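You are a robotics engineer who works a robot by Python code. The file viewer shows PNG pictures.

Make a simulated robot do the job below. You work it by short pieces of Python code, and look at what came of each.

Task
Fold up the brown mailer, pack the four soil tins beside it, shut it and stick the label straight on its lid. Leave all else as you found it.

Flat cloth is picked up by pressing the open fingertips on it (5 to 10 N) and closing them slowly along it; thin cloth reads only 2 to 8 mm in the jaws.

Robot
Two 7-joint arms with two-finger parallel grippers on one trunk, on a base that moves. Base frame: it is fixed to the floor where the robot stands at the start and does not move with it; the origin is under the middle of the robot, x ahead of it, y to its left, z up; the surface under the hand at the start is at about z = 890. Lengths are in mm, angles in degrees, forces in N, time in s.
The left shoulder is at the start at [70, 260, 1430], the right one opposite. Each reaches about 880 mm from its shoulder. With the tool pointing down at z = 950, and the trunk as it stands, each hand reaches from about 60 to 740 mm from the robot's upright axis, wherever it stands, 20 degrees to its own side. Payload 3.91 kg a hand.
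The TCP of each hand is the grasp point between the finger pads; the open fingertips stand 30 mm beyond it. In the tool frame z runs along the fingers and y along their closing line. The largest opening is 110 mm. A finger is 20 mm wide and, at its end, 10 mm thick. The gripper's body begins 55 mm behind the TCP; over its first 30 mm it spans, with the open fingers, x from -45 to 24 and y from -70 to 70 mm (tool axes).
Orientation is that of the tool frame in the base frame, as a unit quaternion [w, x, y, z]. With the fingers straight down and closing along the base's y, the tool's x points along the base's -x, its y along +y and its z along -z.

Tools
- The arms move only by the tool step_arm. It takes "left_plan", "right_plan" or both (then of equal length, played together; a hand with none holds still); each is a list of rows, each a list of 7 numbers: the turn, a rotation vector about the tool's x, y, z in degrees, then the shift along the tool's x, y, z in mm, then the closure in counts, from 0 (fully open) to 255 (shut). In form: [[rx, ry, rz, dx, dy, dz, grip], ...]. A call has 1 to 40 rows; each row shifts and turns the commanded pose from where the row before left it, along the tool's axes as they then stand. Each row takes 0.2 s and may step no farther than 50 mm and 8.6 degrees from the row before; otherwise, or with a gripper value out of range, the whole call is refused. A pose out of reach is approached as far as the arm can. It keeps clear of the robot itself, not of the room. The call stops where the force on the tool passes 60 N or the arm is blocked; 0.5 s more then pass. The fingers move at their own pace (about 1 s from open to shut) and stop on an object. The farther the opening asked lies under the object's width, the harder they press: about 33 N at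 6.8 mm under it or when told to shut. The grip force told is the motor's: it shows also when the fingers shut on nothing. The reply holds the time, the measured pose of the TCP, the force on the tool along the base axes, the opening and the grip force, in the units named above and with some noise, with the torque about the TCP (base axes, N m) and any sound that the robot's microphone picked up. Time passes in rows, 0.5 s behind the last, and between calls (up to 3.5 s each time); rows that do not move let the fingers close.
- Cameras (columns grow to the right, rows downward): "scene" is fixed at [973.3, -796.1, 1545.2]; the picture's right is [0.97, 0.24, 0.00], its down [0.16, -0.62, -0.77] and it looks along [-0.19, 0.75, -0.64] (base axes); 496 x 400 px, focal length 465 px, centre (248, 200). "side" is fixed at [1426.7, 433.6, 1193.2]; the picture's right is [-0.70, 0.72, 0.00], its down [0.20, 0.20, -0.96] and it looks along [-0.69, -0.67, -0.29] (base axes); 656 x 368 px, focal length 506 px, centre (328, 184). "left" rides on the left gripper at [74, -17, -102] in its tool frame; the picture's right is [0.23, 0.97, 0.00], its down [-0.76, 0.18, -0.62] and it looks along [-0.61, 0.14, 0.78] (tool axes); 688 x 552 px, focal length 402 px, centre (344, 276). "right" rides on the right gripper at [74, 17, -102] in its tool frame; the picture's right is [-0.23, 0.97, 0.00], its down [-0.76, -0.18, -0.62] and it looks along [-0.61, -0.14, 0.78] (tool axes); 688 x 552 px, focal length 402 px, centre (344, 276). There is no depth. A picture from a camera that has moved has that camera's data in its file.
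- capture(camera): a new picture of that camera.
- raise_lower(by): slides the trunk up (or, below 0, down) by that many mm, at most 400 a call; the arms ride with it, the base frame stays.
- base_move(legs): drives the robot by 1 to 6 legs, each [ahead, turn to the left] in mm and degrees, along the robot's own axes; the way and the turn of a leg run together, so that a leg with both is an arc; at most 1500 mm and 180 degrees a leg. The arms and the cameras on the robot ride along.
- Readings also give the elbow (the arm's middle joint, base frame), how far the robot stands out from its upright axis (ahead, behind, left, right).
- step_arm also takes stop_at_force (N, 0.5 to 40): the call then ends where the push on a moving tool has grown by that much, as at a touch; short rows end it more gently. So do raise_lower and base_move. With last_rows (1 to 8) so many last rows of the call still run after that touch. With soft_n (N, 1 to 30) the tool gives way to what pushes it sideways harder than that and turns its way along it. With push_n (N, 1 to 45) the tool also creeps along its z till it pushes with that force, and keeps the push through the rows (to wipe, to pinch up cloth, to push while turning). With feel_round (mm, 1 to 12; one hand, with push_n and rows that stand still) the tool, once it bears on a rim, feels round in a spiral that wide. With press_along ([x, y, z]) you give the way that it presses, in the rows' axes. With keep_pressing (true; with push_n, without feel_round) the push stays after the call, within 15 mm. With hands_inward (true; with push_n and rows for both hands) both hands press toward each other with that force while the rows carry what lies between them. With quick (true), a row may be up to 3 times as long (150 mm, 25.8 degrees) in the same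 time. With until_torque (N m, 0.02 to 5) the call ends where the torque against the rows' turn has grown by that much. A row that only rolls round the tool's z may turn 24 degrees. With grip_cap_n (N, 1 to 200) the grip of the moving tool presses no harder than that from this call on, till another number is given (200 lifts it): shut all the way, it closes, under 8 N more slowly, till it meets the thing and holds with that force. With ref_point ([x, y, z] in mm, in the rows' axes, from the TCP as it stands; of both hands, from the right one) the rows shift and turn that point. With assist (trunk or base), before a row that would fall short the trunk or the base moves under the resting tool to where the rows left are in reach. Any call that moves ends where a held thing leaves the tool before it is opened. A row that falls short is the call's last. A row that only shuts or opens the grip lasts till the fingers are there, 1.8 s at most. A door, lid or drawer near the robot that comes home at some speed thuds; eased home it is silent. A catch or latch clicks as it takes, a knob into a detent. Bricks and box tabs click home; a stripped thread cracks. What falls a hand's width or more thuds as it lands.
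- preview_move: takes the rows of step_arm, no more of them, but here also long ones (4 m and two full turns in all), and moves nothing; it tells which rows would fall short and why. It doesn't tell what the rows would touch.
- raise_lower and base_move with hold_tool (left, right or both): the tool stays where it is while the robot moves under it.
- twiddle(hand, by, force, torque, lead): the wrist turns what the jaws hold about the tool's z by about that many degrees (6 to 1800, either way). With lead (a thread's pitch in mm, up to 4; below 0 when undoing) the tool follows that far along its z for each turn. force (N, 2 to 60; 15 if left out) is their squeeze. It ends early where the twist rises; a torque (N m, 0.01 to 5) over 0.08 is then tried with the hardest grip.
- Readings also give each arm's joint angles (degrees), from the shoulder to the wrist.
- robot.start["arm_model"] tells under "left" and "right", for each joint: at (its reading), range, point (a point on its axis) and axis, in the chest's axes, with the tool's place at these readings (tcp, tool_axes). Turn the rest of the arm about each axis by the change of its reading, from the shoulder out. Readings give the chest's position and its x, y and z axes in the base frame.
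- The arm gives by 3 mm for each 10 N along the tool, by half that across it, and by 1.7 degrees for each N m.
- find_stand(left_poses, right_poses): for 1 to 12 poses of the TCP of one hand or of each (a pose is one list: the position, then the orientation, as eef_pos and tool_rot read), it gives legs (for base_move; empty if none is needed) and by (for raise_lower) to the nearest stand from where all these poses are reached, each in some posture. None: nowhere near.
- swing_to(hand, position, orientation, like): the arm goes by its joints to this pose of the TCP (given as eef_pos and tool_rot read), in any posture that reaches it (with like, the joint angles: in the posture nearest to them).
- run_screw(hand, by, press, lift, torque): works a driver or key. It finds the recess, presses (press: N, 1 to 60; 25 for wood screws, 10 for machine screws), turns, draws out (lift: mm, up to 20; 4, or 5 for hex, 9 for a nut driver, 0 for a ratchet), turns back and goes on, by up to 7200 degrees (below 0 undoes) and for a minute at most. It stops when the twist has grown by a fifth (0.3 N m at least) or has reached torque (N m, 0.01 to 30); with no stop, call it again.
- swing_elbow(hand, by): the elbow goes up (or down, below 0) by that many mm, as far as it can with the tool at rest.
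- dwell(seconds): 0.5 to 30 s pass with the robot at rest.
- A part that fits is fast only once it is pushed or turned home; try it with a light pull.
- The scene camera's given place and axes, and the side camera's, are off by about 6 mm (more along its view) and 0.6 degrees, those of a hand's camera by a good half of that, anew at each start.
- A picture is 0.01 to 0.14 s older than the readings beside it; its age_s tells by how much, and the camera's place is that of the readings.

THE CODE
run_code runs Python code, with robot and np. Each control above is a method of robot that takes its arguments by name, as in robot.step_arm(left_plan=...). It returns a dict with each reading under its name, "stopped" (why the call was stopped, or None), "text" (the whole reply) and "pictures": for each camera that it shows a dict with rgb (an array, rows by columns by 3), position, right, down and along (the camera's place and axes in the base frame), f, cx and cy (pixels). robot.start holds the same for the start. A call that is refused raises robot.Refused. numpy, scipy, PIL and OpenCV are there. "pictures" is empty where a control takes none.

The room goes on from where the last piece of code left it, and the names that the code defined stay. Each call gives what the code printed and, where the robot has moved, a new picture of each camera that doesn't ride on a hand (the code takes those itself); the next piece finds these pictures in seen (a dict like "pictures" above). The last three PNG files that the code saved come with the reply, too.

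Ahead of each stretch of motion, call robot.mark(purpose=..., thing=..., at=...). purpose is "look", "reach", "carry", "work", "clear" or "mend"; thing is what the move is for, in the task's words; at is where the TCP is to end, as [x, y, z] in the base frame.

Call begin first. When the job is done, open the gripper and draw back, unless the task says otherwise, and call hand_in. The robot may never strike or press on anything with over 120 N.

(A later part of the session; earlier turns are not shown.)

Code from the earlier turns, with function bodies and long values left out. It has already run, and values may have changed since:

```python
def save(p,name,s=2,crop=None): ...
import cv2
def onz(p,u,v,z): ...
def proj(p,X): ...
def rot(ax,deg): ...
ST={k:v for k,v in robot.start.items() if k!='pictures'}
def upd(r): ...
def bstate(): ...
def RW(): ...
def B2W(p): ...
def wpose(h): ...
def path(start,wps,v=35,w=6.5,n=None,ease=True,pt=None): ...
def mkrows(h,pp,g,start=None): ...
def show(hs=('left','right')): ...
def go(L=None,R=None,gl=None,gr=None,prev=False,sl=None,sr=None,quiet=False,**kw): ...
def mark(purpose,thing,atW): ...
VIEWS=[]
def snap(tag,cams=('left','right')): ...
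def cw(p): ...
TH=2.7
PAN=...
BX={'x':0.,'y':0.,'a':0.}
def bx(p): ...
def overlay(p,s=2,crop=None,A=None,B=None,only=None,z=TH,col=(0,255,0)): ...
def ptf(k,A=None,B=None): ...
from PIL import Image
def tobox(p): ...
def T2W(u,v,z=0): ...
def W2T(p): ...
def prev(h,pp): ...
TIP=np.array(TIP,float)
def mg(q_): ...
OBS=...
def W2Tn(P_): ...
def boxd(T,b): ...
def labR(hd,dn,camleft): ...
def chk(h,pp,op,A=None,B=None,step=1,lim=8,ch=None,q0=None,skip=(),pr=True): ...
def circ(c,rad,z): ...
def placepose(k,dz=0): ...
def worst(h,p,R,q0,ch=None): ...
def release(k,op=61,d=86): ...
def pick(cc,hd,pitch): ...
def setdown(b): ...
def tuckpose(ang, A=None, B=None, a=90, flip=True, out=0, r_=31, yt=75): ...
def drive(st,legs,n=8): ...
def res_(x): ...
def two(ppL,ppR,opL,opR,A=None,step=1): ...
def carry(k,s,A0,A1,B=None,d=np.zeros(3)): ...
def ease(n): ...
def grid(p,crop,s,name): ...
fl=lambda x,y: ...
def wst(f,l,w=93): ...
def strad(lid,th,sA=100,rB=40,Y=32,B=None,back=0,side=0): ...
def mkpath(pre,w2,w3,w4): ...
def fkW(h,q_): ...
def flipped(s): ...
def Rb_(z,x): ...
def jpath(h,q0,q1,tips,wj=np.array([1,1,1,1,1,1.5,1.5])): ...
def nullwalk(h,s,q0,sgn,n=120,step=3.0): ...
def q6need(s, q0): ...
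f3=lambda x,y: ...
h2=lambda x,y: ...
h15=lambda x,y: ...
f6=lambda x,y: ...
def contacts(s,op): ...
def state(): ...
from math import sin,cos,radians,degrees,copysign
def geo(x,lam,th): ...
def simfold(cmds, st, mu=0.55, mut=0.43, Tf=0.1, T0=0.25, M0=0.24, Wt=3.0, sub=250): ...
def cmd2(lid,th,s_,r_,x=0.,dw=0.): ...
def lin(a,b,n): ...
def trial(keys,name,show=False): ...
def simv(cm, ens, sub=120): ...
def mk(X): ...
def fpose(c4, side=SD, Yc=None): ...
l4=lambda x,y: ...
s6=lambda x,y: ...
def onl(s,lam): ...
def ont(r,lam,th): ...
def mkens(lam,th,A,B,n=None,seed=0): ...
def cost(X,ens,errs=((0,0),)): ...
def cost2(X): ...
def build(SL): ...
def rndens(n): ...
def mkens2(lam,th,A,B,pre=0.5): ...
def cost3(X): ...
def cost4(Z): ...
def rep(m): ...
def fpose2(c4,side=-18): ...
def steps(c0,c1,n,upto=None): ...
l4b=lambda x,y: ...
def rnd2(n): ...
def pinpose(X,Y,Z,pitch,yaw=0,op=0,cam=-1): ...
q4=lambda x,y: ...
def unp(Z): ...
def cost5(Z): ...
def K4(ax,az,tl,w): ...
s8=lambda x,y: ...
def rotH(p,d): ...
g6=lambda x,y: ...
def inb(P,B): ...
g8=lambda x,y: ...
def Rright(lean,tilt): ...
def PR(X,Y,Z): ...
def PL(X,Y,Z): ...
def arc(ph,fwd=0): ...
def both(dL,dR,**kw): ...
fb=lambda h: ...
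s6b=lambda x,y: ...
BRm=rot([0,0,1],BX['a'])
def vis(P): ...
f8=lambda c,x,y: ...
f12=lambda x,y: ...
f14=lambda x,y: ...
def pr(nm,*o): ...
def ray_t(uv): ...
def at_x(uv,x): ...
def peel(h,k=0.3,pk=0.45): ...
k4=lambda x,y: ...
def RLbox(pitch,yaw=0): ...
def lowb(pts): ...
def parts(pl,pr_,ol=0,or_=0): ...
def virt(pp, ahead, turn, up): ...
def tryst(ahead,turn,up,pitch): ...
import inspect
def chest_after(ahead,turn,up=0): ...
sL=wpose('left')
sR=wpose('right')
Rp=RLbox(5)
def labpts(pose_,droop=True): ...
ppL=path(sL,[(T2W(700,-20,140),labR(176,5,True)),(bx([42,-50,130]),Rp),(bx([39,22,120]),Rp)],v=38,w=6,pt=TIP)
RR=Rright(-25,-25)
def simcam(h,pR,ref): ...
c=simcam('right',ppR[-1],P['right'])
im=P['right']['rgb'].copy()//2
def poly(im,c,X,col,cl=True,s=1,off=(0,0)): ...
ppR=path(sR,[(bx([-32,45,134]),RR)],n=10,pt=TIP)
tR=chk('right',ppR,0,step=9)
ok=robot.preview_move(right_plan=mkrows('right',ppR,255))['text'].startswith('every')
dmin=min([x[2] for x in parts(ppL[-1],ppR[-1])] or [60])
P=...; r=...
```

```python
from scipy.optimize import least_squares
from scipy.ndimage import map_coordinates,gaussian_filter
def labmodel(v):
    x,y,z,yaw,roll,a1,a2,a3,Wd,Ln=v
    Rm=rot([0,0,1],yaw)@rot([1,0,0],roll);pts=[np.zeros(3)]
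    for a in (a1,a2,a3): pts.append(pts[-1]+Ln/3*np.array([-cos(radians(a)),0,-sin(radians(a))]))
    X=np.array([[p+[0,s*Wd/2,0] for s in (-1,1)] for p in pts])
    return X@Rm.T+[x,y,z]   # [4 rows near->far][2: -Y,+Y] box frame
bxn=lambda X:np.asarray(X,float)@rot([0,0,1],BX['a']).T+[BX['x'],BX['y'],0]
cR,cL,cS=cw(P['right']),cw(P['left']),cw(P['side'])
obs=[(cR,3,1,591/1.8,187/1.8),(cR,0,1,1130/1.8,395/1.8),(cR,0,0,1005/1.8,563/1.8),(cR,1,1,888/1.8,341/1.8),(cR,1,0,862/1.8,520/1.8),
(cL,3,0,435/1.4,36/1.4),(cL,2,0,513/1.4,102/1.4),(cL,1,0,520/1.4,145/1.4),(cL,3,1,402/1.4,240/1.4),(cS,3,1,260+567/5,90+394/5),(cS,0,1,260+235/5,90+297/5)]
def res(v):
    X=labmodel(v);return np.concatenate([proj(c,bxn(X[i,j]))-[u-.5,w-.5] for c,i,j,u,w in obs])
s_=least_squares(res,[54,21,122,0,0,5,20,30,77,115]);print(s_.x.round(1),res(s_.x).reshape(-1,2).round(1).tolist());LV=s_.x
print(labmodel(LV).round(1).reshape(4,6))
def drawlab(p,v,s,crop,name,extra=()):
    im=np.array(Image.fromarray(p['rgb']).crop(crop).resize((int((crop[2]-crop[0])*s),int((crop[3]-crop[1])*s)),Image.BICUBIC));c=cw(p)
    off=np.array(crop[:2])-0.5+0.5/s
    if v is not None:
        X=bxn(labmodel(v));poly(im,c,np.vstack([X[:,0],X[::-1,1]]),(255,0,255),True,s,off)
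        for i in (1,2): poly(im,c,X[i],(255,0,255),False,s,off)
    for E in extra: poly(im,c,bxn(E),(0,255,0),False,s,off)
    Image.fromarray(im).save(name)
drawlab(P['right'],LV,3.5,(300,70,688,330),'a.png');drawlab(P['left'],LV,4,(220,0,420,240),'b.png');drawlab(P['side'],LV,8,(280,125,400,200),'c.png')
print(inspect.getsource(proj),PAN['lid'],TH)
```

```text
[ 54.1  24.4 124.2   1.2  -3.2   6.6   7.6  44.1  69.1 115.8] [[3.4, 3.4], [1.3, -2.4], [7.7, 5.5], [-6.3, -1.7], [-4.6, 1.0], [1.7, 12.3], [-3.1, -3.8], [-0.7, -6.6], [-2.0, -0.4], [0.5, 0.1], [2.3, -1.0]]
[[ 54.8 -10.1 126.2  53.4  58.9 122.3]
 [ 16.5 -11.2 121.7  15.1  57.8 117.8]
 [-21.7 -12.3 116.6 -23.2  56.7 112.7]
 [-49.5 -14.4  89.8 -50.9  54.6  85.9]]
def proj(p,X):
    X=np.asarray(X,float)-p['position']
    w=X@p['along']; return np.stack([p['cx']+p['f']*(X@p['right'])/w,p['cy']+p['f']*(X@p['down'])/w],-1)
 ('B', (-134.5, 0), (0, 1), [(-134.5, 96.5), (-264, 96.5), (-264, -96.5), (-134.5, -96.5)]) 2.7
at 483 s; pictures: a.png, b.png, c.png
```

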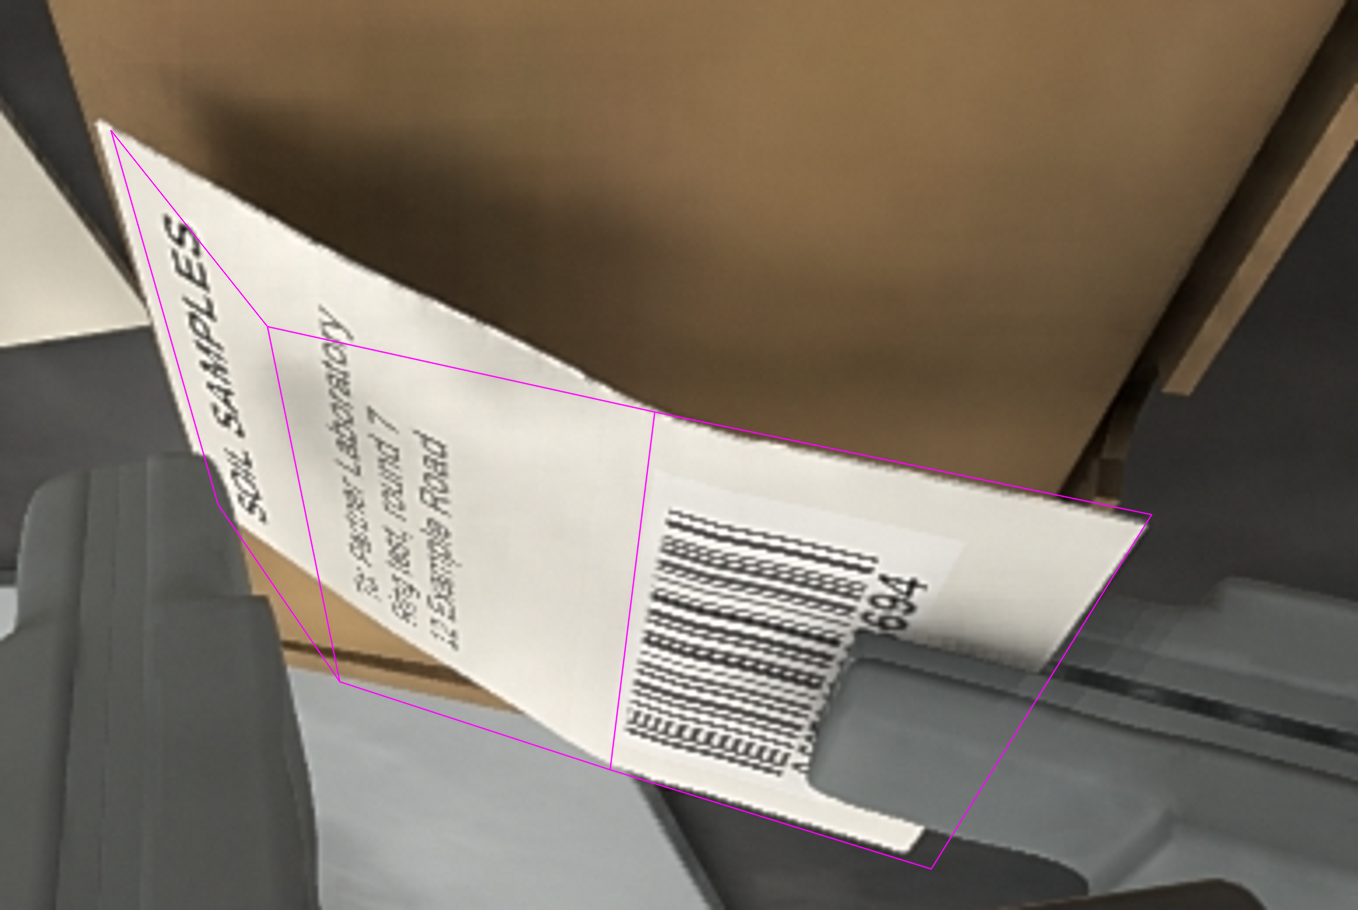

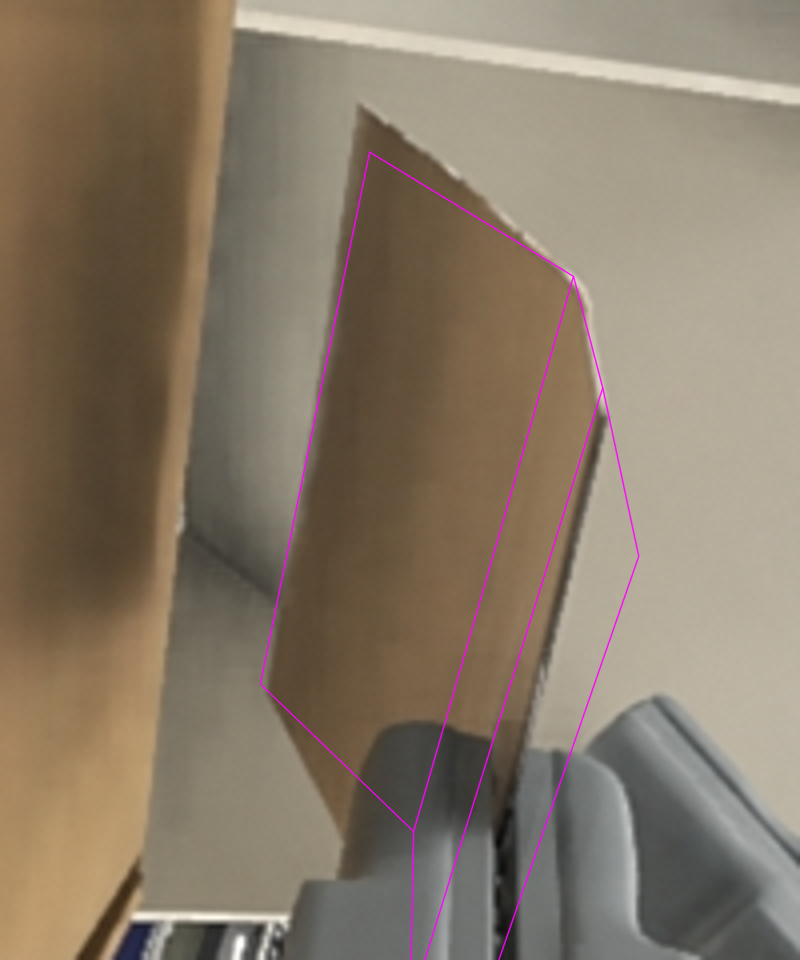

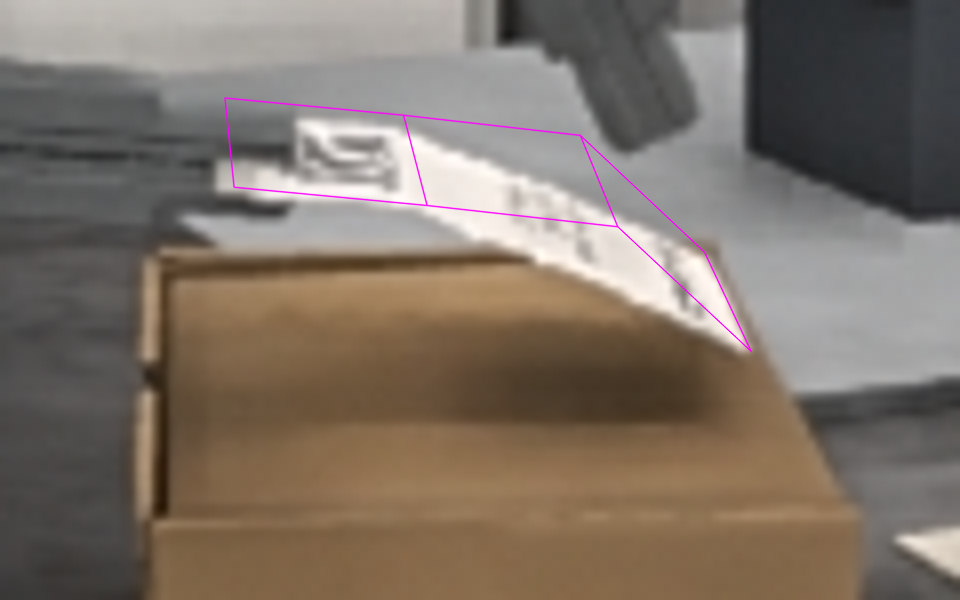

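```python
f35=lambda u,w:(300+u/3.5,70+w/3.5);f4=lambda u,w:(220+u/4,w/4);f8=lambda u,w:(280+u/8,125+w/8)
obs=[(cR,3,1,*f35(97,119)),(cR,0,1,*f35(1149,521)),(cR,0,0,*f35(908,854)),(cR,1,1,*f35(655,412)),(cR,1,0,*f35(612,768)),
(cL,3,0,*f4(358,101)),(cL,1,0,*f4(585,289)),(cL,0,0,*f4(604,415)),(cL,3,1,*f4(264,686)),(cS,3,1,*f8(750,352)),(cS,0,1,*f8(215,192))]
def res(v):
    X=labmodel(v);return np.concatenate([proj(c,bxn(X[i,j]))-[u-.5,w-.5] for c,i,j,u,w in obs]+[[(v[6]-v[7]+3)*0.1]])
s_=least_squares(res,[54,21,122,0,0,5,20,30,77,115]);print(s_.x.round(1),res(s_.x)[:-1].reshape(-1,2).round(1).tolist());LV=s_.x
def edgepts(p,A_,B_,n=20,rng=4,t0=0.05,t1=0.95,sign=0,sg=0.7):
    c=cw(p);g=gaussian_filter(p['rgb'].astype(float).mean(2),sg);out=[]
    a,b=proj(c,bxn(A_)),proj(c,bxn(B_));d=(b-a)/np.linalg.norm(b-a);nn=np.array([-d[1],d[0]])
    for t in np.linspace(t0,t1,n):
        m=proj(c,bxn(np.array(A_)*(1-t)+np.array(B_)*t));ss=np.arange(-rng,rng+.01,0.1);Q=m+ss[:,None]*nn
        if not(3<m[0]<g.shape[1]-4 and 3<m[1]<g.shape[0]-4): continue
        v=map_coordinates(g,[Q[:,1],Q[:,0]],order=3,mode='nearest');gr=np.gradient(v);gr=np.abs(gr) if sign==0 else gr*sign
        k=gr.argmax()
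        if 0<k<len(ss)-1: out.append(Q[k])
    return np.array(out)
def lres(c,A_,B_,Q):
    a,b=proj(c,bxn(A_)),proj(c,bxn(B_));d=(b-a)/np.linalg.norm(b-a);return (Q-a)@np.array([-d[1],d[0]])
X=labmodel(LV)
ED=[((0,1),(1,1),.05,.95),((1,1),(2,1),.05,.95),((2,1),(3,1),.05,.95),((3,1),(3,0),.05,.6),((0,1),(0,0),.03,.3),((0,0),(1,0),.05,.85),((1,0),(2,0),.05,.95),((2,0),(3,0),.05,.5)]
EP=[(a,b,edgepts(P['right'],X[a],X[b],15,4,t0,t1)) for a,b,t0,t1 in ED]
def res2(v):
    X=labmodel(v);return np.concatenate([res(v)*0.7]+[lres(cR,X[a],X[b],Q)*0.7 for a,b,Q in EP])
s_=least_squares(res2,LV,loss='soft_l1');LV=s_.x;print(LV.round(1),res(LV)[:-1].reshape(-1,2).round(1).tolist());X=labmodel(LV)
print([(len(Q),lres(cR,X[a],X[b],Q).mean().round(1),lres(cR,X[a],X[b],Q).std().round(1)) for a,b,Q in EP])
print(X.round(1).reshape(4,6))
drawlab(P['right'],LV,3.5,(300,70,688,330),'a.png');drawlab(P['left'],LV,4,(220,0,420,240),'b.png')
R_,t_=ptf('lid',None,None);LID=tobox_n=np.array([tobox(R_@np.array([x,y,0])+t_) for x,y in PAN['lid'][3]]);print(LID.round(1))
print(np.array([tobox(R_@np.array([x,y,TH])+t_) for x,y in PAN['lid'][3]]).round(1))
grid(P['right'],(270,0,688,240),3,'c.png')
```

```text
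[ 53.8  19.3 121.2   0.1  -0.6   5.4  14.1  35.1  74.8 114.5] [[-0.6, 0.4], [-0.8, -1.3], [0.8, 0.7], [2.0, 1.5], [-1.3, -0.5], [-0.7, -0.2], [-0.4, -0.2], [0.5, 0.2], [-0.4, 0.7], [1.3, 0.1], [2.2, -0.0]]
[ 54.   18.7 121.1  -0.5  -0.8   6.1  13.2  35.4  73.7 115.6] [[-1.1, -0.6], [-0.1, 0.5], [0.2, 0.5], [2.9, 1.1], [-2.2, -2.1], [-1.6, 1.5], [-2.1, 0.1], [0.5, -0.2], [-1.3, -0.1], [1.5, 0.4], [1.9, -0.0]]
[(15, np.float64(-0.4), np.float64(0.5)), (13, np.float64(0.5), np.float64(2.0)), (9, np.float64(0.4), np.float64(2.1)), (15, np.float64(0.1), np.float64(0.2)), (15, np.float64(-0.0), np.float64(0.1)), (15, np.float64(-0.2), np.float64(0.4)), (13, np.float64(1.4), np.float64(1.2)), (4, np.float64(-1.8), np.float64(0.6))]
[[ 53.7 -18.2 121.6  54.2  55.5 120.6]
 [ 15.3 -17.9 117.5  15.9  55.8 116.5]
 [-22.2 -17.7 108.7 -21.6  56.  107.7]
 [-53.6 -17.8  86.4 -53.   55.9  85.3]]
[[-66.3  96.5  69.6]
 [ 63.1  96.5  65.3]
 [ 63.1 -96.5  65.3]
 [-66.3 -96.5  69.6]]
[[-66.4  96.5  66.9]
 [ 63.   96.5  62.6]
 [ 63.  -96.5  62.6]
 [-66.4 -96.5  66.9]]
at 483 s; pictures: a.png, b.png, c.png
```

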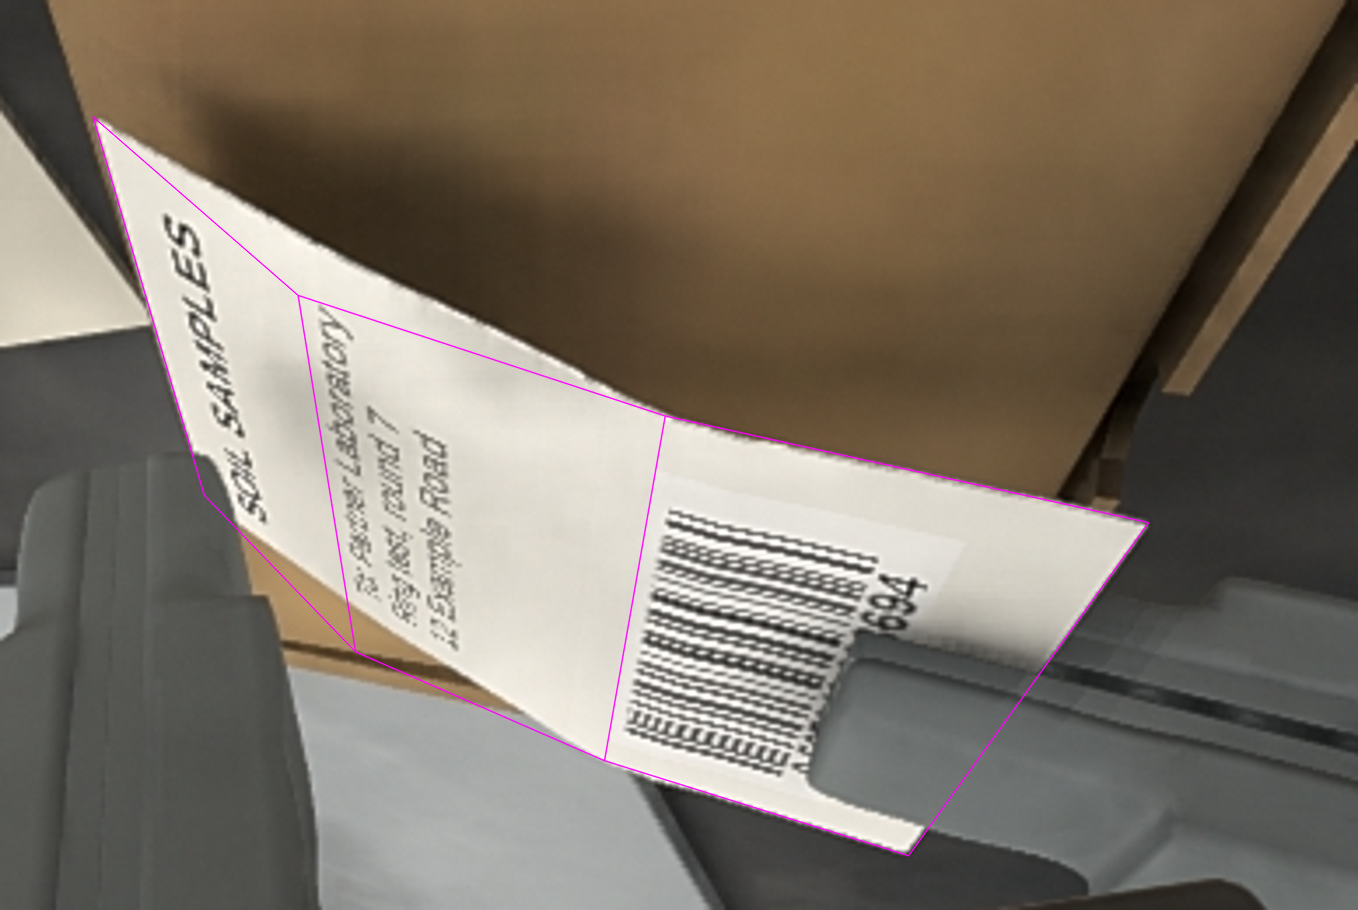

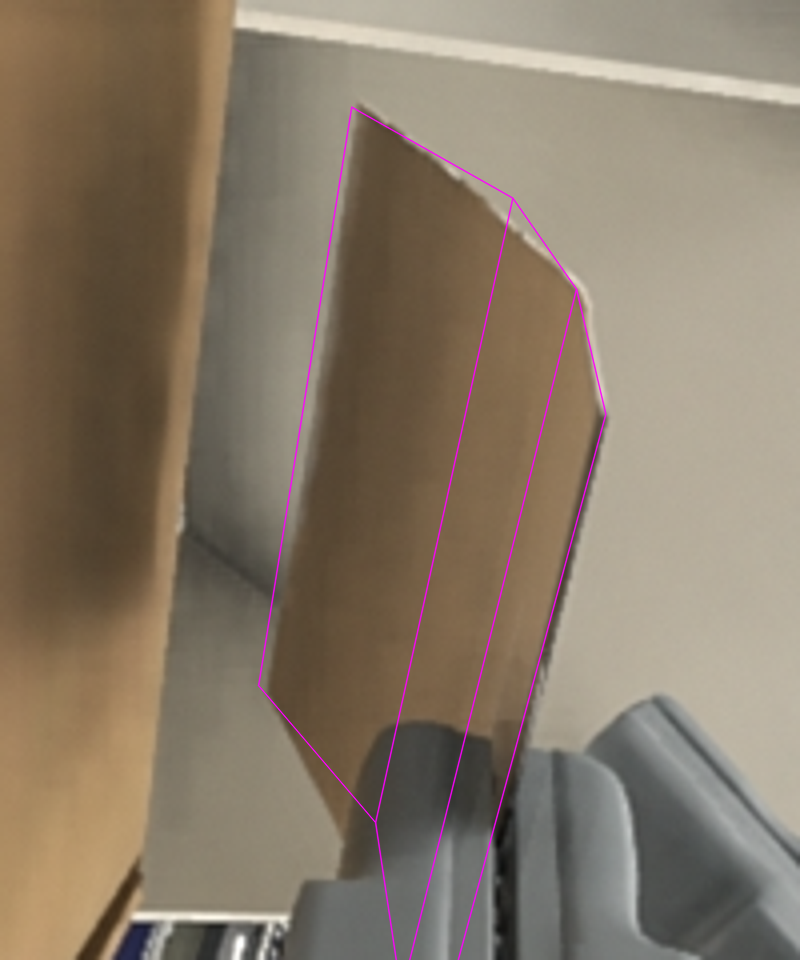

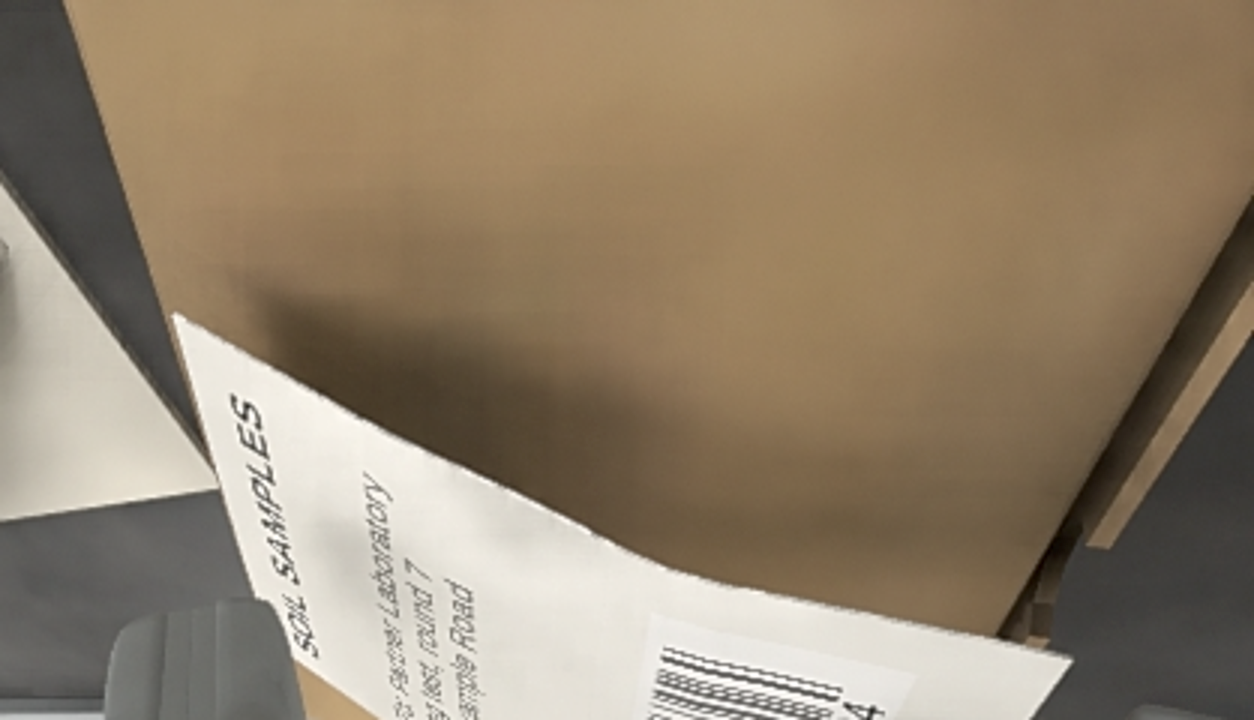

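```python
LV[6:8]=[22,26]
for it in range(3):
    X=labmodel(LV);EP=[(a,b,edgepts(P['right'],X[a],X[b],15,4,t0,t1)) for a,b,t0,t1 in ED]
    LV=least_squares(res2,LV,loss='soft_l1').x
X=labmodel(LV);print(LV.round(1),res(LV)[:-1].reshape(-1,2).round(1).tolist())
print([(len(Q),float(lres(cR,X[a],X[b],Q).mean().round(1)),float(lres(cR,X[a],X[b],Q).std().round(1))) for a,b,Q in EP])
print(X.round(1).reshape(4,6))
tobn=lambda Xw:np.array([tobox(x) for x in Xw])
def onplane(p,Q,z): return tobn([onz(cw(p),u,v,z) for u,v in Q])
def edgeX(p,x,z,y0,y1,n=12,rng=6,sign=0):
    Q=edgepts(p,[x,y0,z],[x,y1,z],n,rng,0,1,sign);E=onplane(p,Q,z);k=np.polyfit(E[:,1],E[:,0],1)
    print(p['cam'],p['tag'],'X at Y=20: %.1f'%np.polyval(k,20),'yaw %.2f'%-np.degrees(np.arctan(k[0])),'rms %.2f'%np.std(E[:,0]-np.polyval(k,E[:,1])),len(Q));return E
for p in (P['right'],VIEWS[-7] if VIEWS[-7]['cam']=='right' else VIEWS[-6]):
    print(p['tag'],p['cam'])
    edgeX(p,-66,70,60,92,rng=5);edgeX(p,64,65.5,25,85,rng=6)
drawlab(P['right'],LV,3.2,(270,0,688,330),'a.png',[[(-66.3,-96.5,70),(-66.3,96.5,70),(63.1,96.5,65.5),(63.1,-96.5,65.5),(-66.3,-96.5,70)]])
drawlab(P['left'],LV,3,(100,0,420,330),'b.png',[[(-66.3,-96.5,70),(-66.3,96.5,70),(63.1,96.5,65.5),(63.1,-96.5,65.5),(-66.3,-96.5,70)]])
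```

```text
[ 54.   18.5 120.9  -0.6  -1.    5.4  22.7  25.6  73.8 113.9] [[-0.7, 0.0], [0.3, -0.1], [-0.1, 0.6], [4.9, 2.0], [-1.4, -0.9], [-0.3, 1.8], [-0.7, 0.3], [0.7, -1.1], [-0.9, 0.2], [1.4, 0.3], [1.8, 0.2]]
[(15, -0.5, 0.4), (15, 0.4, 0.3), (15, 0.2, 0.2), (15, 0.1, 0.2), (15, -0.0, 0.1), (15, 0.3, 0.3), (15, -0.1, 0.2), (15, -0.3, 0.1)]
[[ 53.6 -18.4 121.6  54.4  55.4 120.3]
 [ 15.8 -18.  118.   16.6  55.7 116.7]
 [-19.3 -17.9 103.4 -18.5  55.8 102.1]
 [-53.5 -17.9  87.  -52.7  55.9  85.6]]
labhover right
right labhover X at Y=20: -64.1 yaw 0.00 rms 0.02 9
right labhover X at Y=20: 64.4 yaw 0.16 rms 0.02 7
turned right
right turned X at Y=20: -63.6 yaw 0.16 rms 0.04 12
right turned X at Y=20: 63.7 yaw 0.23 rms 0.04 12
at 483 s; pictures: a.png, b.png
```

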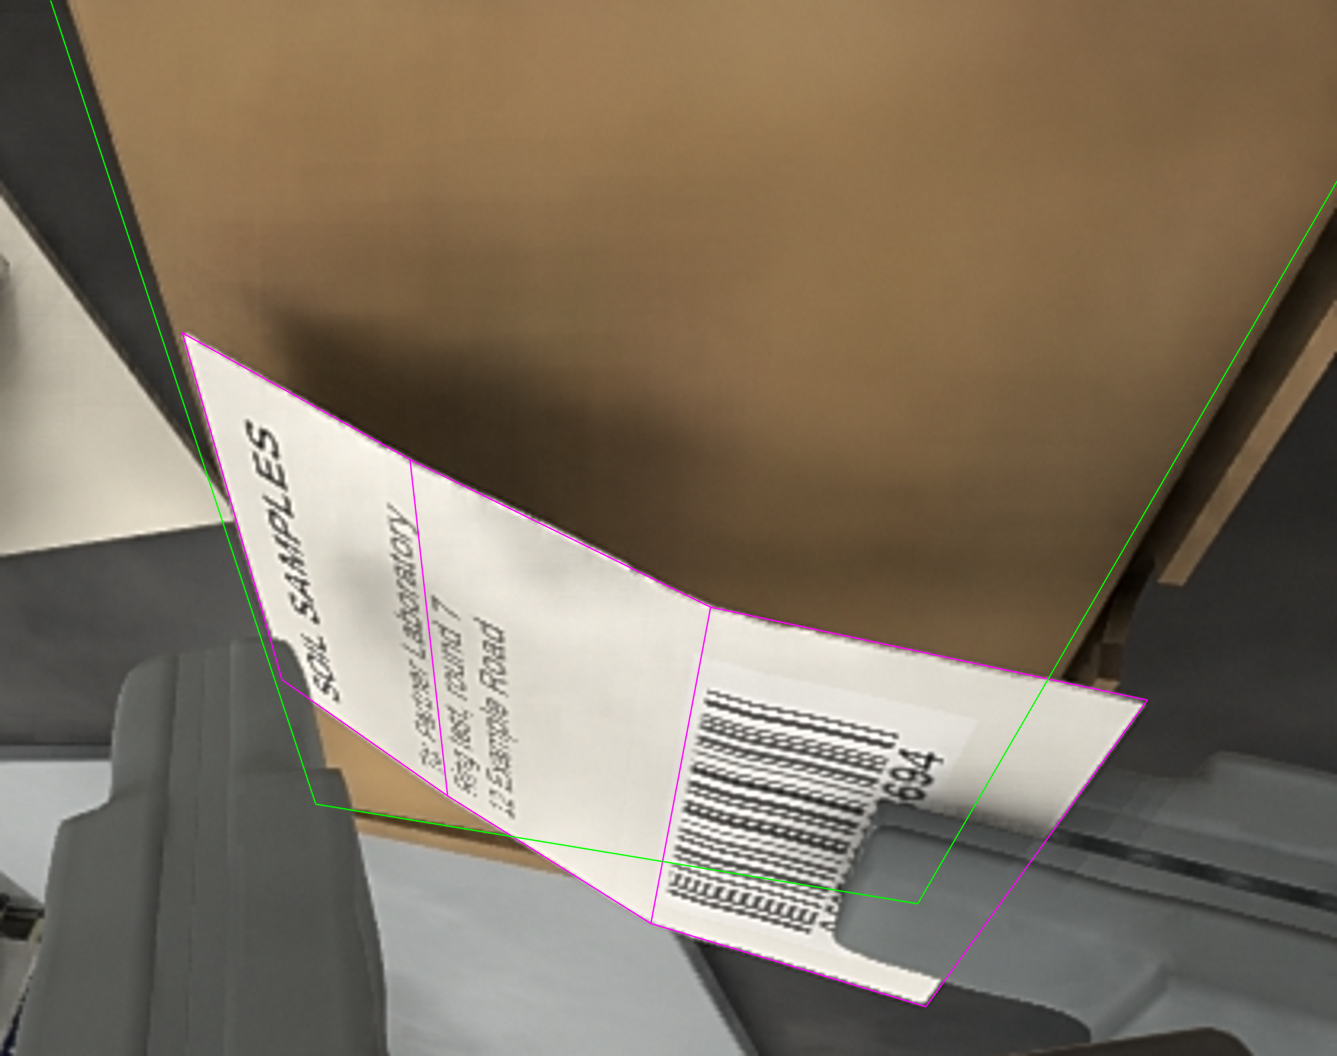

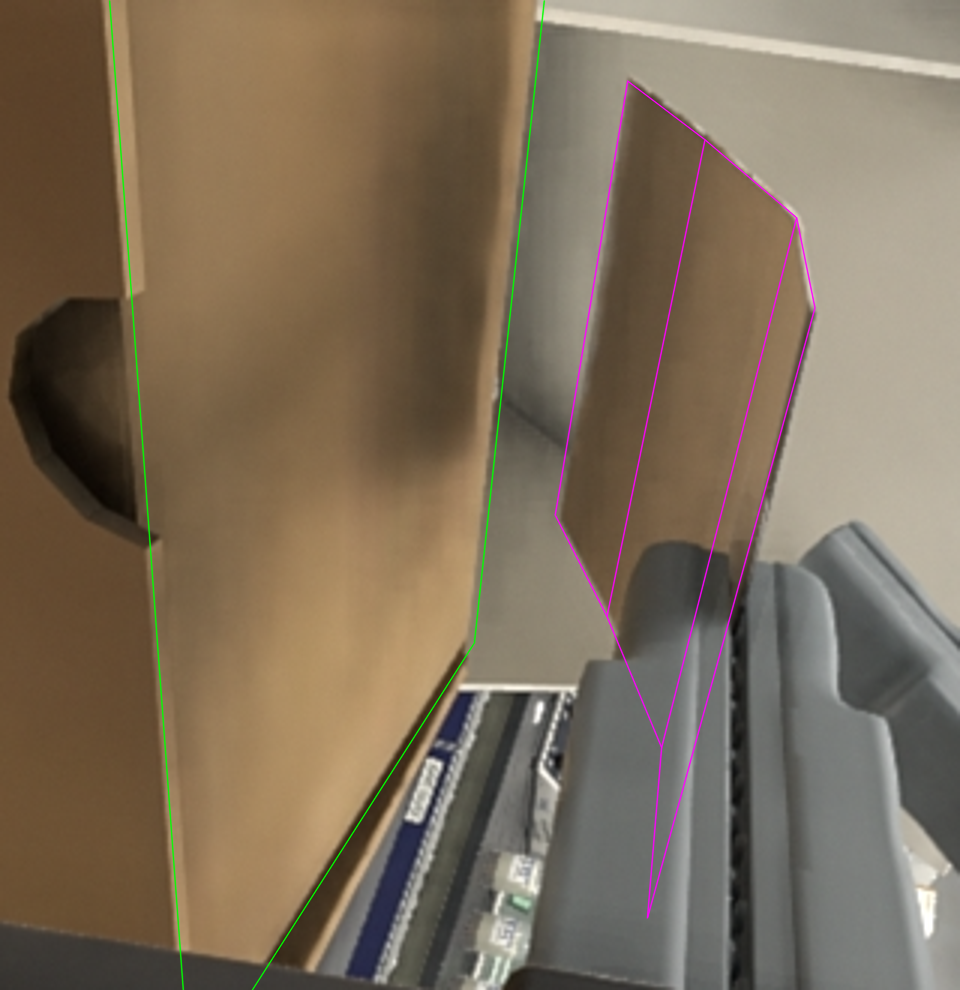

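```python
sL=wpose('left');Rp=BRm@rot([0,0,1],0.4)@BRm.T@sL[1]
tipb=lambda h:tobox(wpose(h)[0]+wpose(h)[1]@TIP).round(1)
pp=path(sL,[(bx([35.6,24.4,106.5]),Rp)],n=4,pt=TIP)
mark('carry','label',bx([40,24.4,87])-Rp@TIP)
r=go(pp,None,gl=255,stop_at_force=4)
print(tipb('left'),(BRm.T@wpose('left')[1]).round(3).tolist())
P=snap('labnear',['left','right','side']);cR=cw(P['right'])
LV2=LV.copy();LV2[:3]+=tipb('left')-[39.2,22.3,121.];LV2[3]+=0.4
drawlab(P['right'],LV2,3.2,(270,0,688,330),'a.png');drawlab(P['left'],LV2,3,(100,0,420,330),'b.png');drawlab(P['side'],None,8,(280,125,400,200),'c.png')
```

```text
rows 4 t 484.4 stopped: None {"left joints allow a turn about the tool's z of": [70.0, 0.0], 'stops so far': '1, the hardest at 104 N'}
left tcp [-36.5  39.9 107.2] tip [ -7.9  31.2 104.6] z [0.95, -0.29, -0.09] x [0.29, 0.96, 0.0] F [0.3 0.4 0.1] op 0.2 33.4 q [7, -7, -48, 93, 73, -9, -102]
right tcp [ 37.8 -14.7 157.2] tip [ 52.6  -6.1 132.5] z [0.49, 0.29, -0.82] x [-0.1, -0.92, -0.38] F [ 0.  -0.2  0.6] op 0.0 7.1 q [86, -3, -103, 62, -42, 4, 40]
[ 36.   25.9 104.7] [[0.002, -0.086, -0.996], [-1.0, -0.0, -0.002], [0.0, 0.996, -0.086]]
at 484 s; pictures: scene, side, a.png, b.png, c.png
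```

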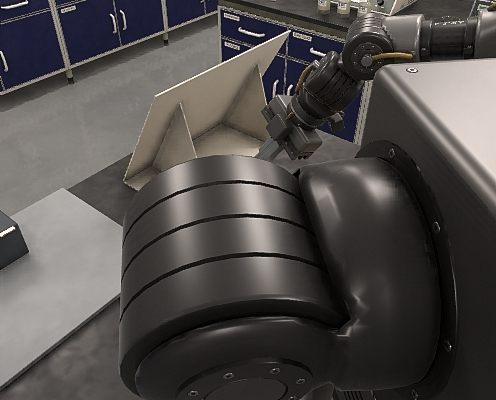

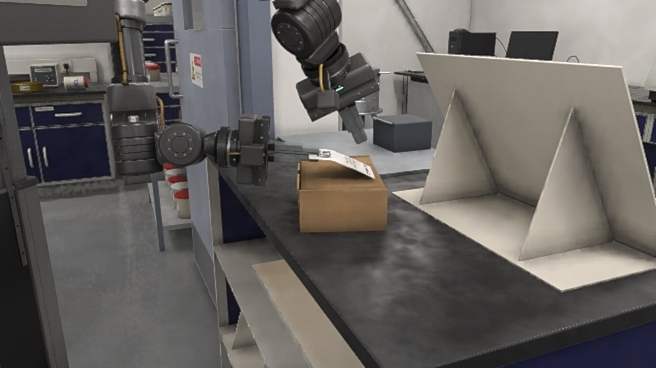

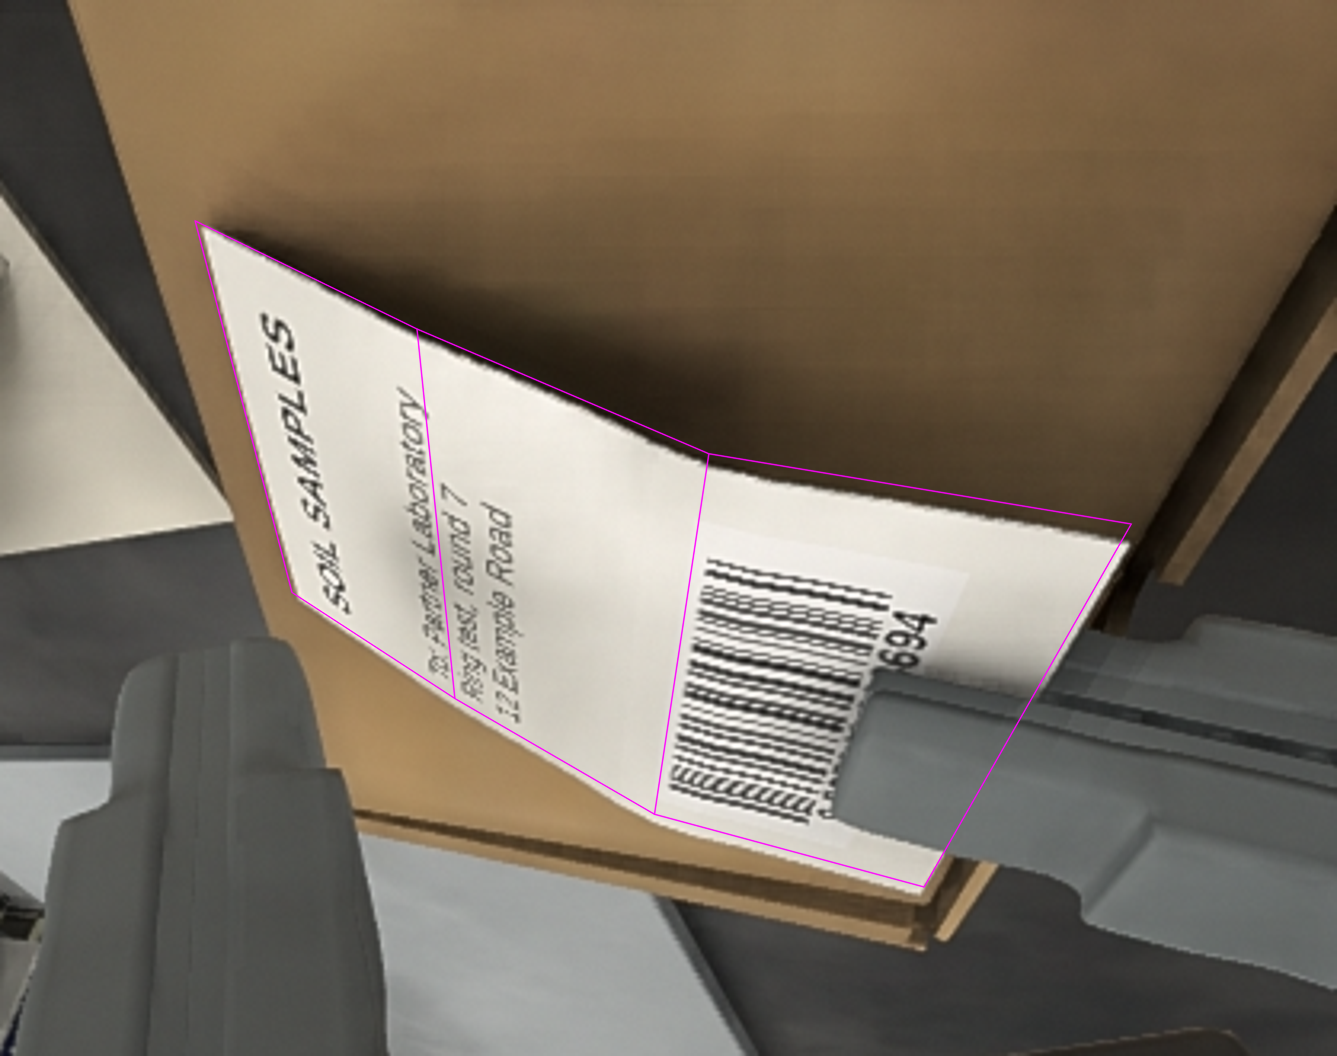

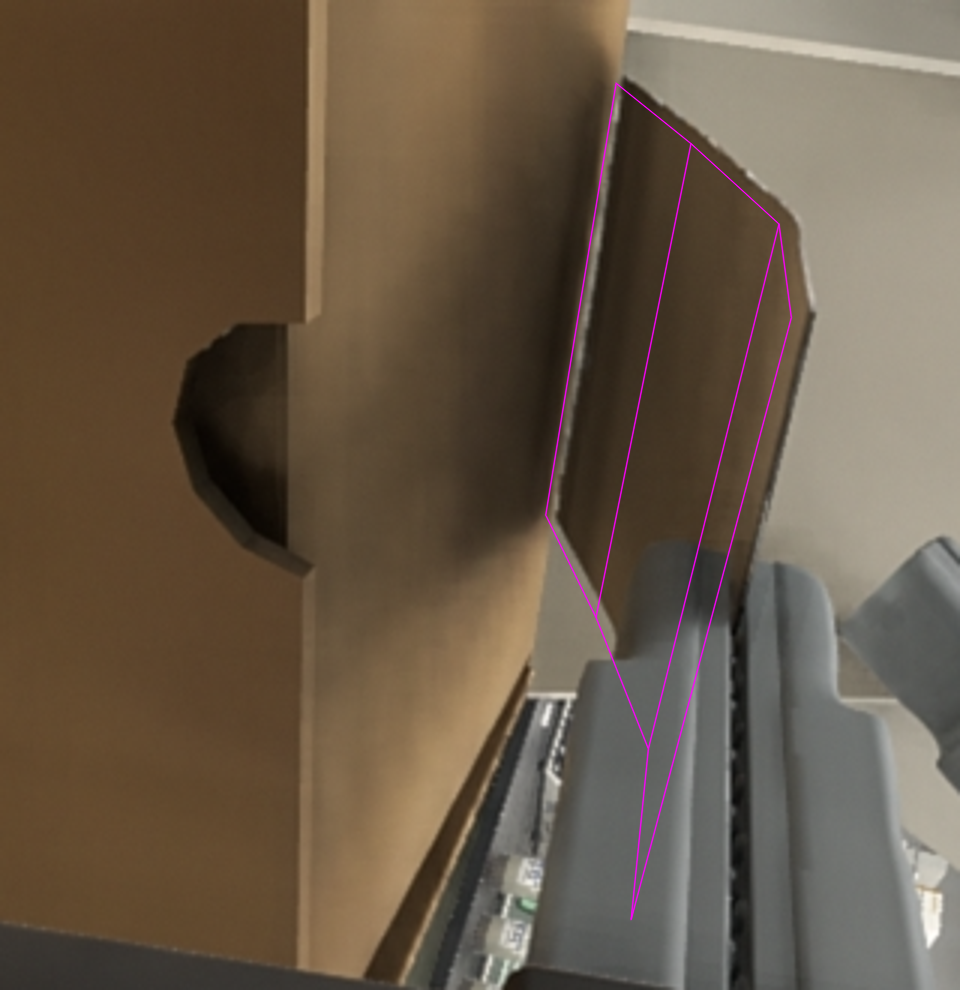

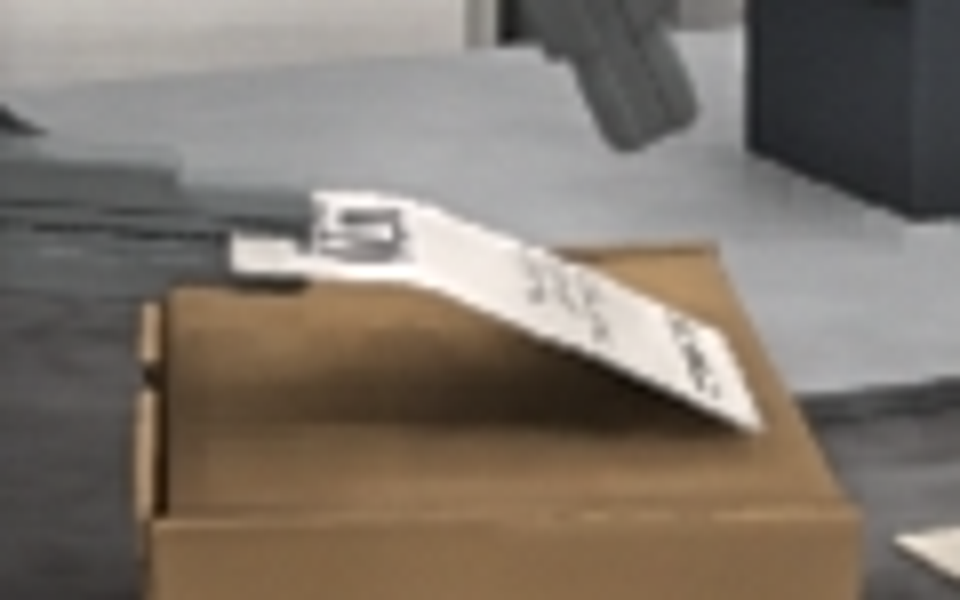

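```python
cR,cL,cS=cw(P['right']),cw(P['left']),cw(P['side'])
f32=lambda u,w:(270+u/3.2,w/3.2);f3=lambda u,w:(100+u/3,w/3)
obs=[(cR,3,1,*f32(201,225)),(cR,0,1,*f32(1131,544)),(cR,0,0,*f32(921,896)),(cR,3,0,*f32(296,595)),
(cL,3,0,*f3(624,76)),(cL,1,0,*f3(796,212)),(cL,0,0,*f3(815,313)),(cL,3,1,*f3(557,516)),(cS,3,1,*f8(762,432))]
ED=[((0,1),(1,1),.05,.95),((1,1),(2,1),.05,.95),((2,1),(3,1),.05,.95),((3,1),(3,0),.05,.95),((0,1),(0,0),.03,.3),((0,0),(1,0),.05,.85),((1,0),(2,0),.05,.95),((2,0),(3,0),.05,.95)]
def res(v):
    X=labmodel(v);return np.concatenate([(proj(c,bxn(X[i,j]))-[u-.5,w-.5])*(1 if c is cR else 0.4) for c,i,j,u,w in obs]+[[(v[6]-v[7]+3)*0.1]])
LV2=least_squares(res,LV2).x
for it in range(3):
    X=labmodel(LV2);EP=[(a,b,edgepts(P['right'],X[a],X[b],15,4,t0,t1)) for a,b,t0,t1 in ED]
    LV2=least_squares(res2,LV2,loss='soft_l1').x
X=labmodel(LV2);print(LV2.round(1),res(LV2)[:-1].reshape(-1,2).round(1).tolist())
print([(len(Q),float(lres(cR,X[a],X[b],Q).mean().round(1)),float(lres(cR,X[a],X[b],Q).std().round(1))) for a,b,Q in EP])
print(X.round(1).reshape(4,6))
edgeX(P['right'],-64,70,60,92,rng=4);edgeX(P['right'],64.4,65.5,25,85,rng=4)
E=onplane(P['right'],EP[3][2],X[3,:,2].mean());k=np.polyfit(E[:,1],E[:,0],1);print('far edge',np.polyval(k,20).round(1),-np.degrees(np.arctan(k[0])).round(2))
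print('lid -Y edge',onplane(P['right'],[f32(365,811),f32(925,901)],69).round(1),onplane(P['right'],[f32(925,901)],65.5).round(1))
print('notch',onplane(P['right'],[f32(1163,582),f32(1183,583)],68).round(1), onplane(P['left'],[f3(305,322),f3(302,578),f3(321,318),f3(313,567)],68).round(1))
```

```text
[ 50.9  21.2 105.9  -0.7  -0.6   5.3  23.   26.2  74.4 113.1] [[0.0, -0.1], [0.4, -0.6], [-0.6, 0.2], [-0.2, 0.6], [-0.5, 1.1], [-0.8, 0.8], [-1.2, -1.0], [-0.9, 0.8], [0.5, -0.1]]
[(15, -0.2, 0.3), (15, 0.3, 0.4), (15, 0.1, 0.2), (15, -0.0, 0.3), (15, 0.0, 0.1), (15, 0.2, 0.3), (15, -0.1, 0.2), (15, -0.2, 0.1)]
[[ 50.4 -16.  106.3  51.3  58.4 105.5]
 [ 12.9 -15.6 102.8  13.8  58.8 102. ]
 [-21.8 -15.4  88.1 -20.9  59.   87.3]
 [-55.6 -15.1  71.4 -54.7  59.3  70.6]]
right labnear X at Y=20: -64.2 yaw -0.08 rms 0.05 9
right labnear X at Y=20: 64.4 yaw 0.21 rms 0.02 7
far edge -55.2 -0.59
lid -Y edge [[-54.1 -97.9  69. ]
 [ 63.5 -88.8  69. ]] [[ 64.6 -95.5  65.5]]
notch [[69.   9.7 68. ]
 [71.2 10.  68. ]] [[66.  -8.7 68. ]
 [66.  14.1 68. ]
 [62.5 -8.1 68. ]
 [63.3 14.3 68. ]]
at 484 s; pictures: none, as the robot has not moved
```

```python
sL=wpose('left');t0=tobox(sL[0]+sL[1]@TIP);Rp=BRm@rot([0,0,1],0.6)@BRm.T@sL[1]
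pp=[(bx(t0+d)-Rp@TIP,Rp) for d in np.array([(-1.3,0,-0.8),(-1.3,0,-2),(0.1,0,-5.5),(1.4,0,-10),(2.5,0,-14.5),(3,0,-18),(3,0,-19)])]
r=go(pp,None,gl=255,sl=sL,stop_at_force=4)
print(tipb('left'),(BRm.T@wpose('left')[1]).round(3).tolist())
P=snap('lablaid',['left','right','side']);cR=cw(P['right'])
LV3=LV2.copy();LV3[:3]+=[3,0,-19];LV3[3]+=0.6;LV3[6:8]=[15,6]
drawlab(P['right'],LV3,3.2,(270,0,688,330),'a.png');drawlab(P['left'],None,3,(100,0,420,330),'b.png');drawlab(P['side'],None,8,(280,125,400,200),'c.png')
```

```text
rows 7 t 486.1 stopped: None {"left joints allow a turn about the tool's z of": [70.0, 0.0], 'stops so far': '1, the hardest at 104 N'}
left tcp [-38.3  41.3  88.6] tip [-9.6 33.  86. ] z [0.96, -0.28, -0.09] x [0.28, 0.96, -0.0] F [-0.4  0.2  0.9] op 0.2 33.0 q [6, -7, -49, 89, 74, -8, -98]
right tcp [ 37.9 -14.7 157.1] tip [ 52.7  -6.1 132.4] z [0.49, 0.29, -0.82] x [-0.1, -0.92, -0.38] F [ 0.9 -0.4  0.1] op 0.0 7.6 q [86, -3, -103, 62, -42, 4, 40]
[38.2 24.7 86. ] [[0.015, -0.088, -0.996], [-1.0, -0.001, -0.015], [-0.0, 0.996, -0.088]]
at 486 s; pictures: scene, side, a.png, b.png, c.png
```

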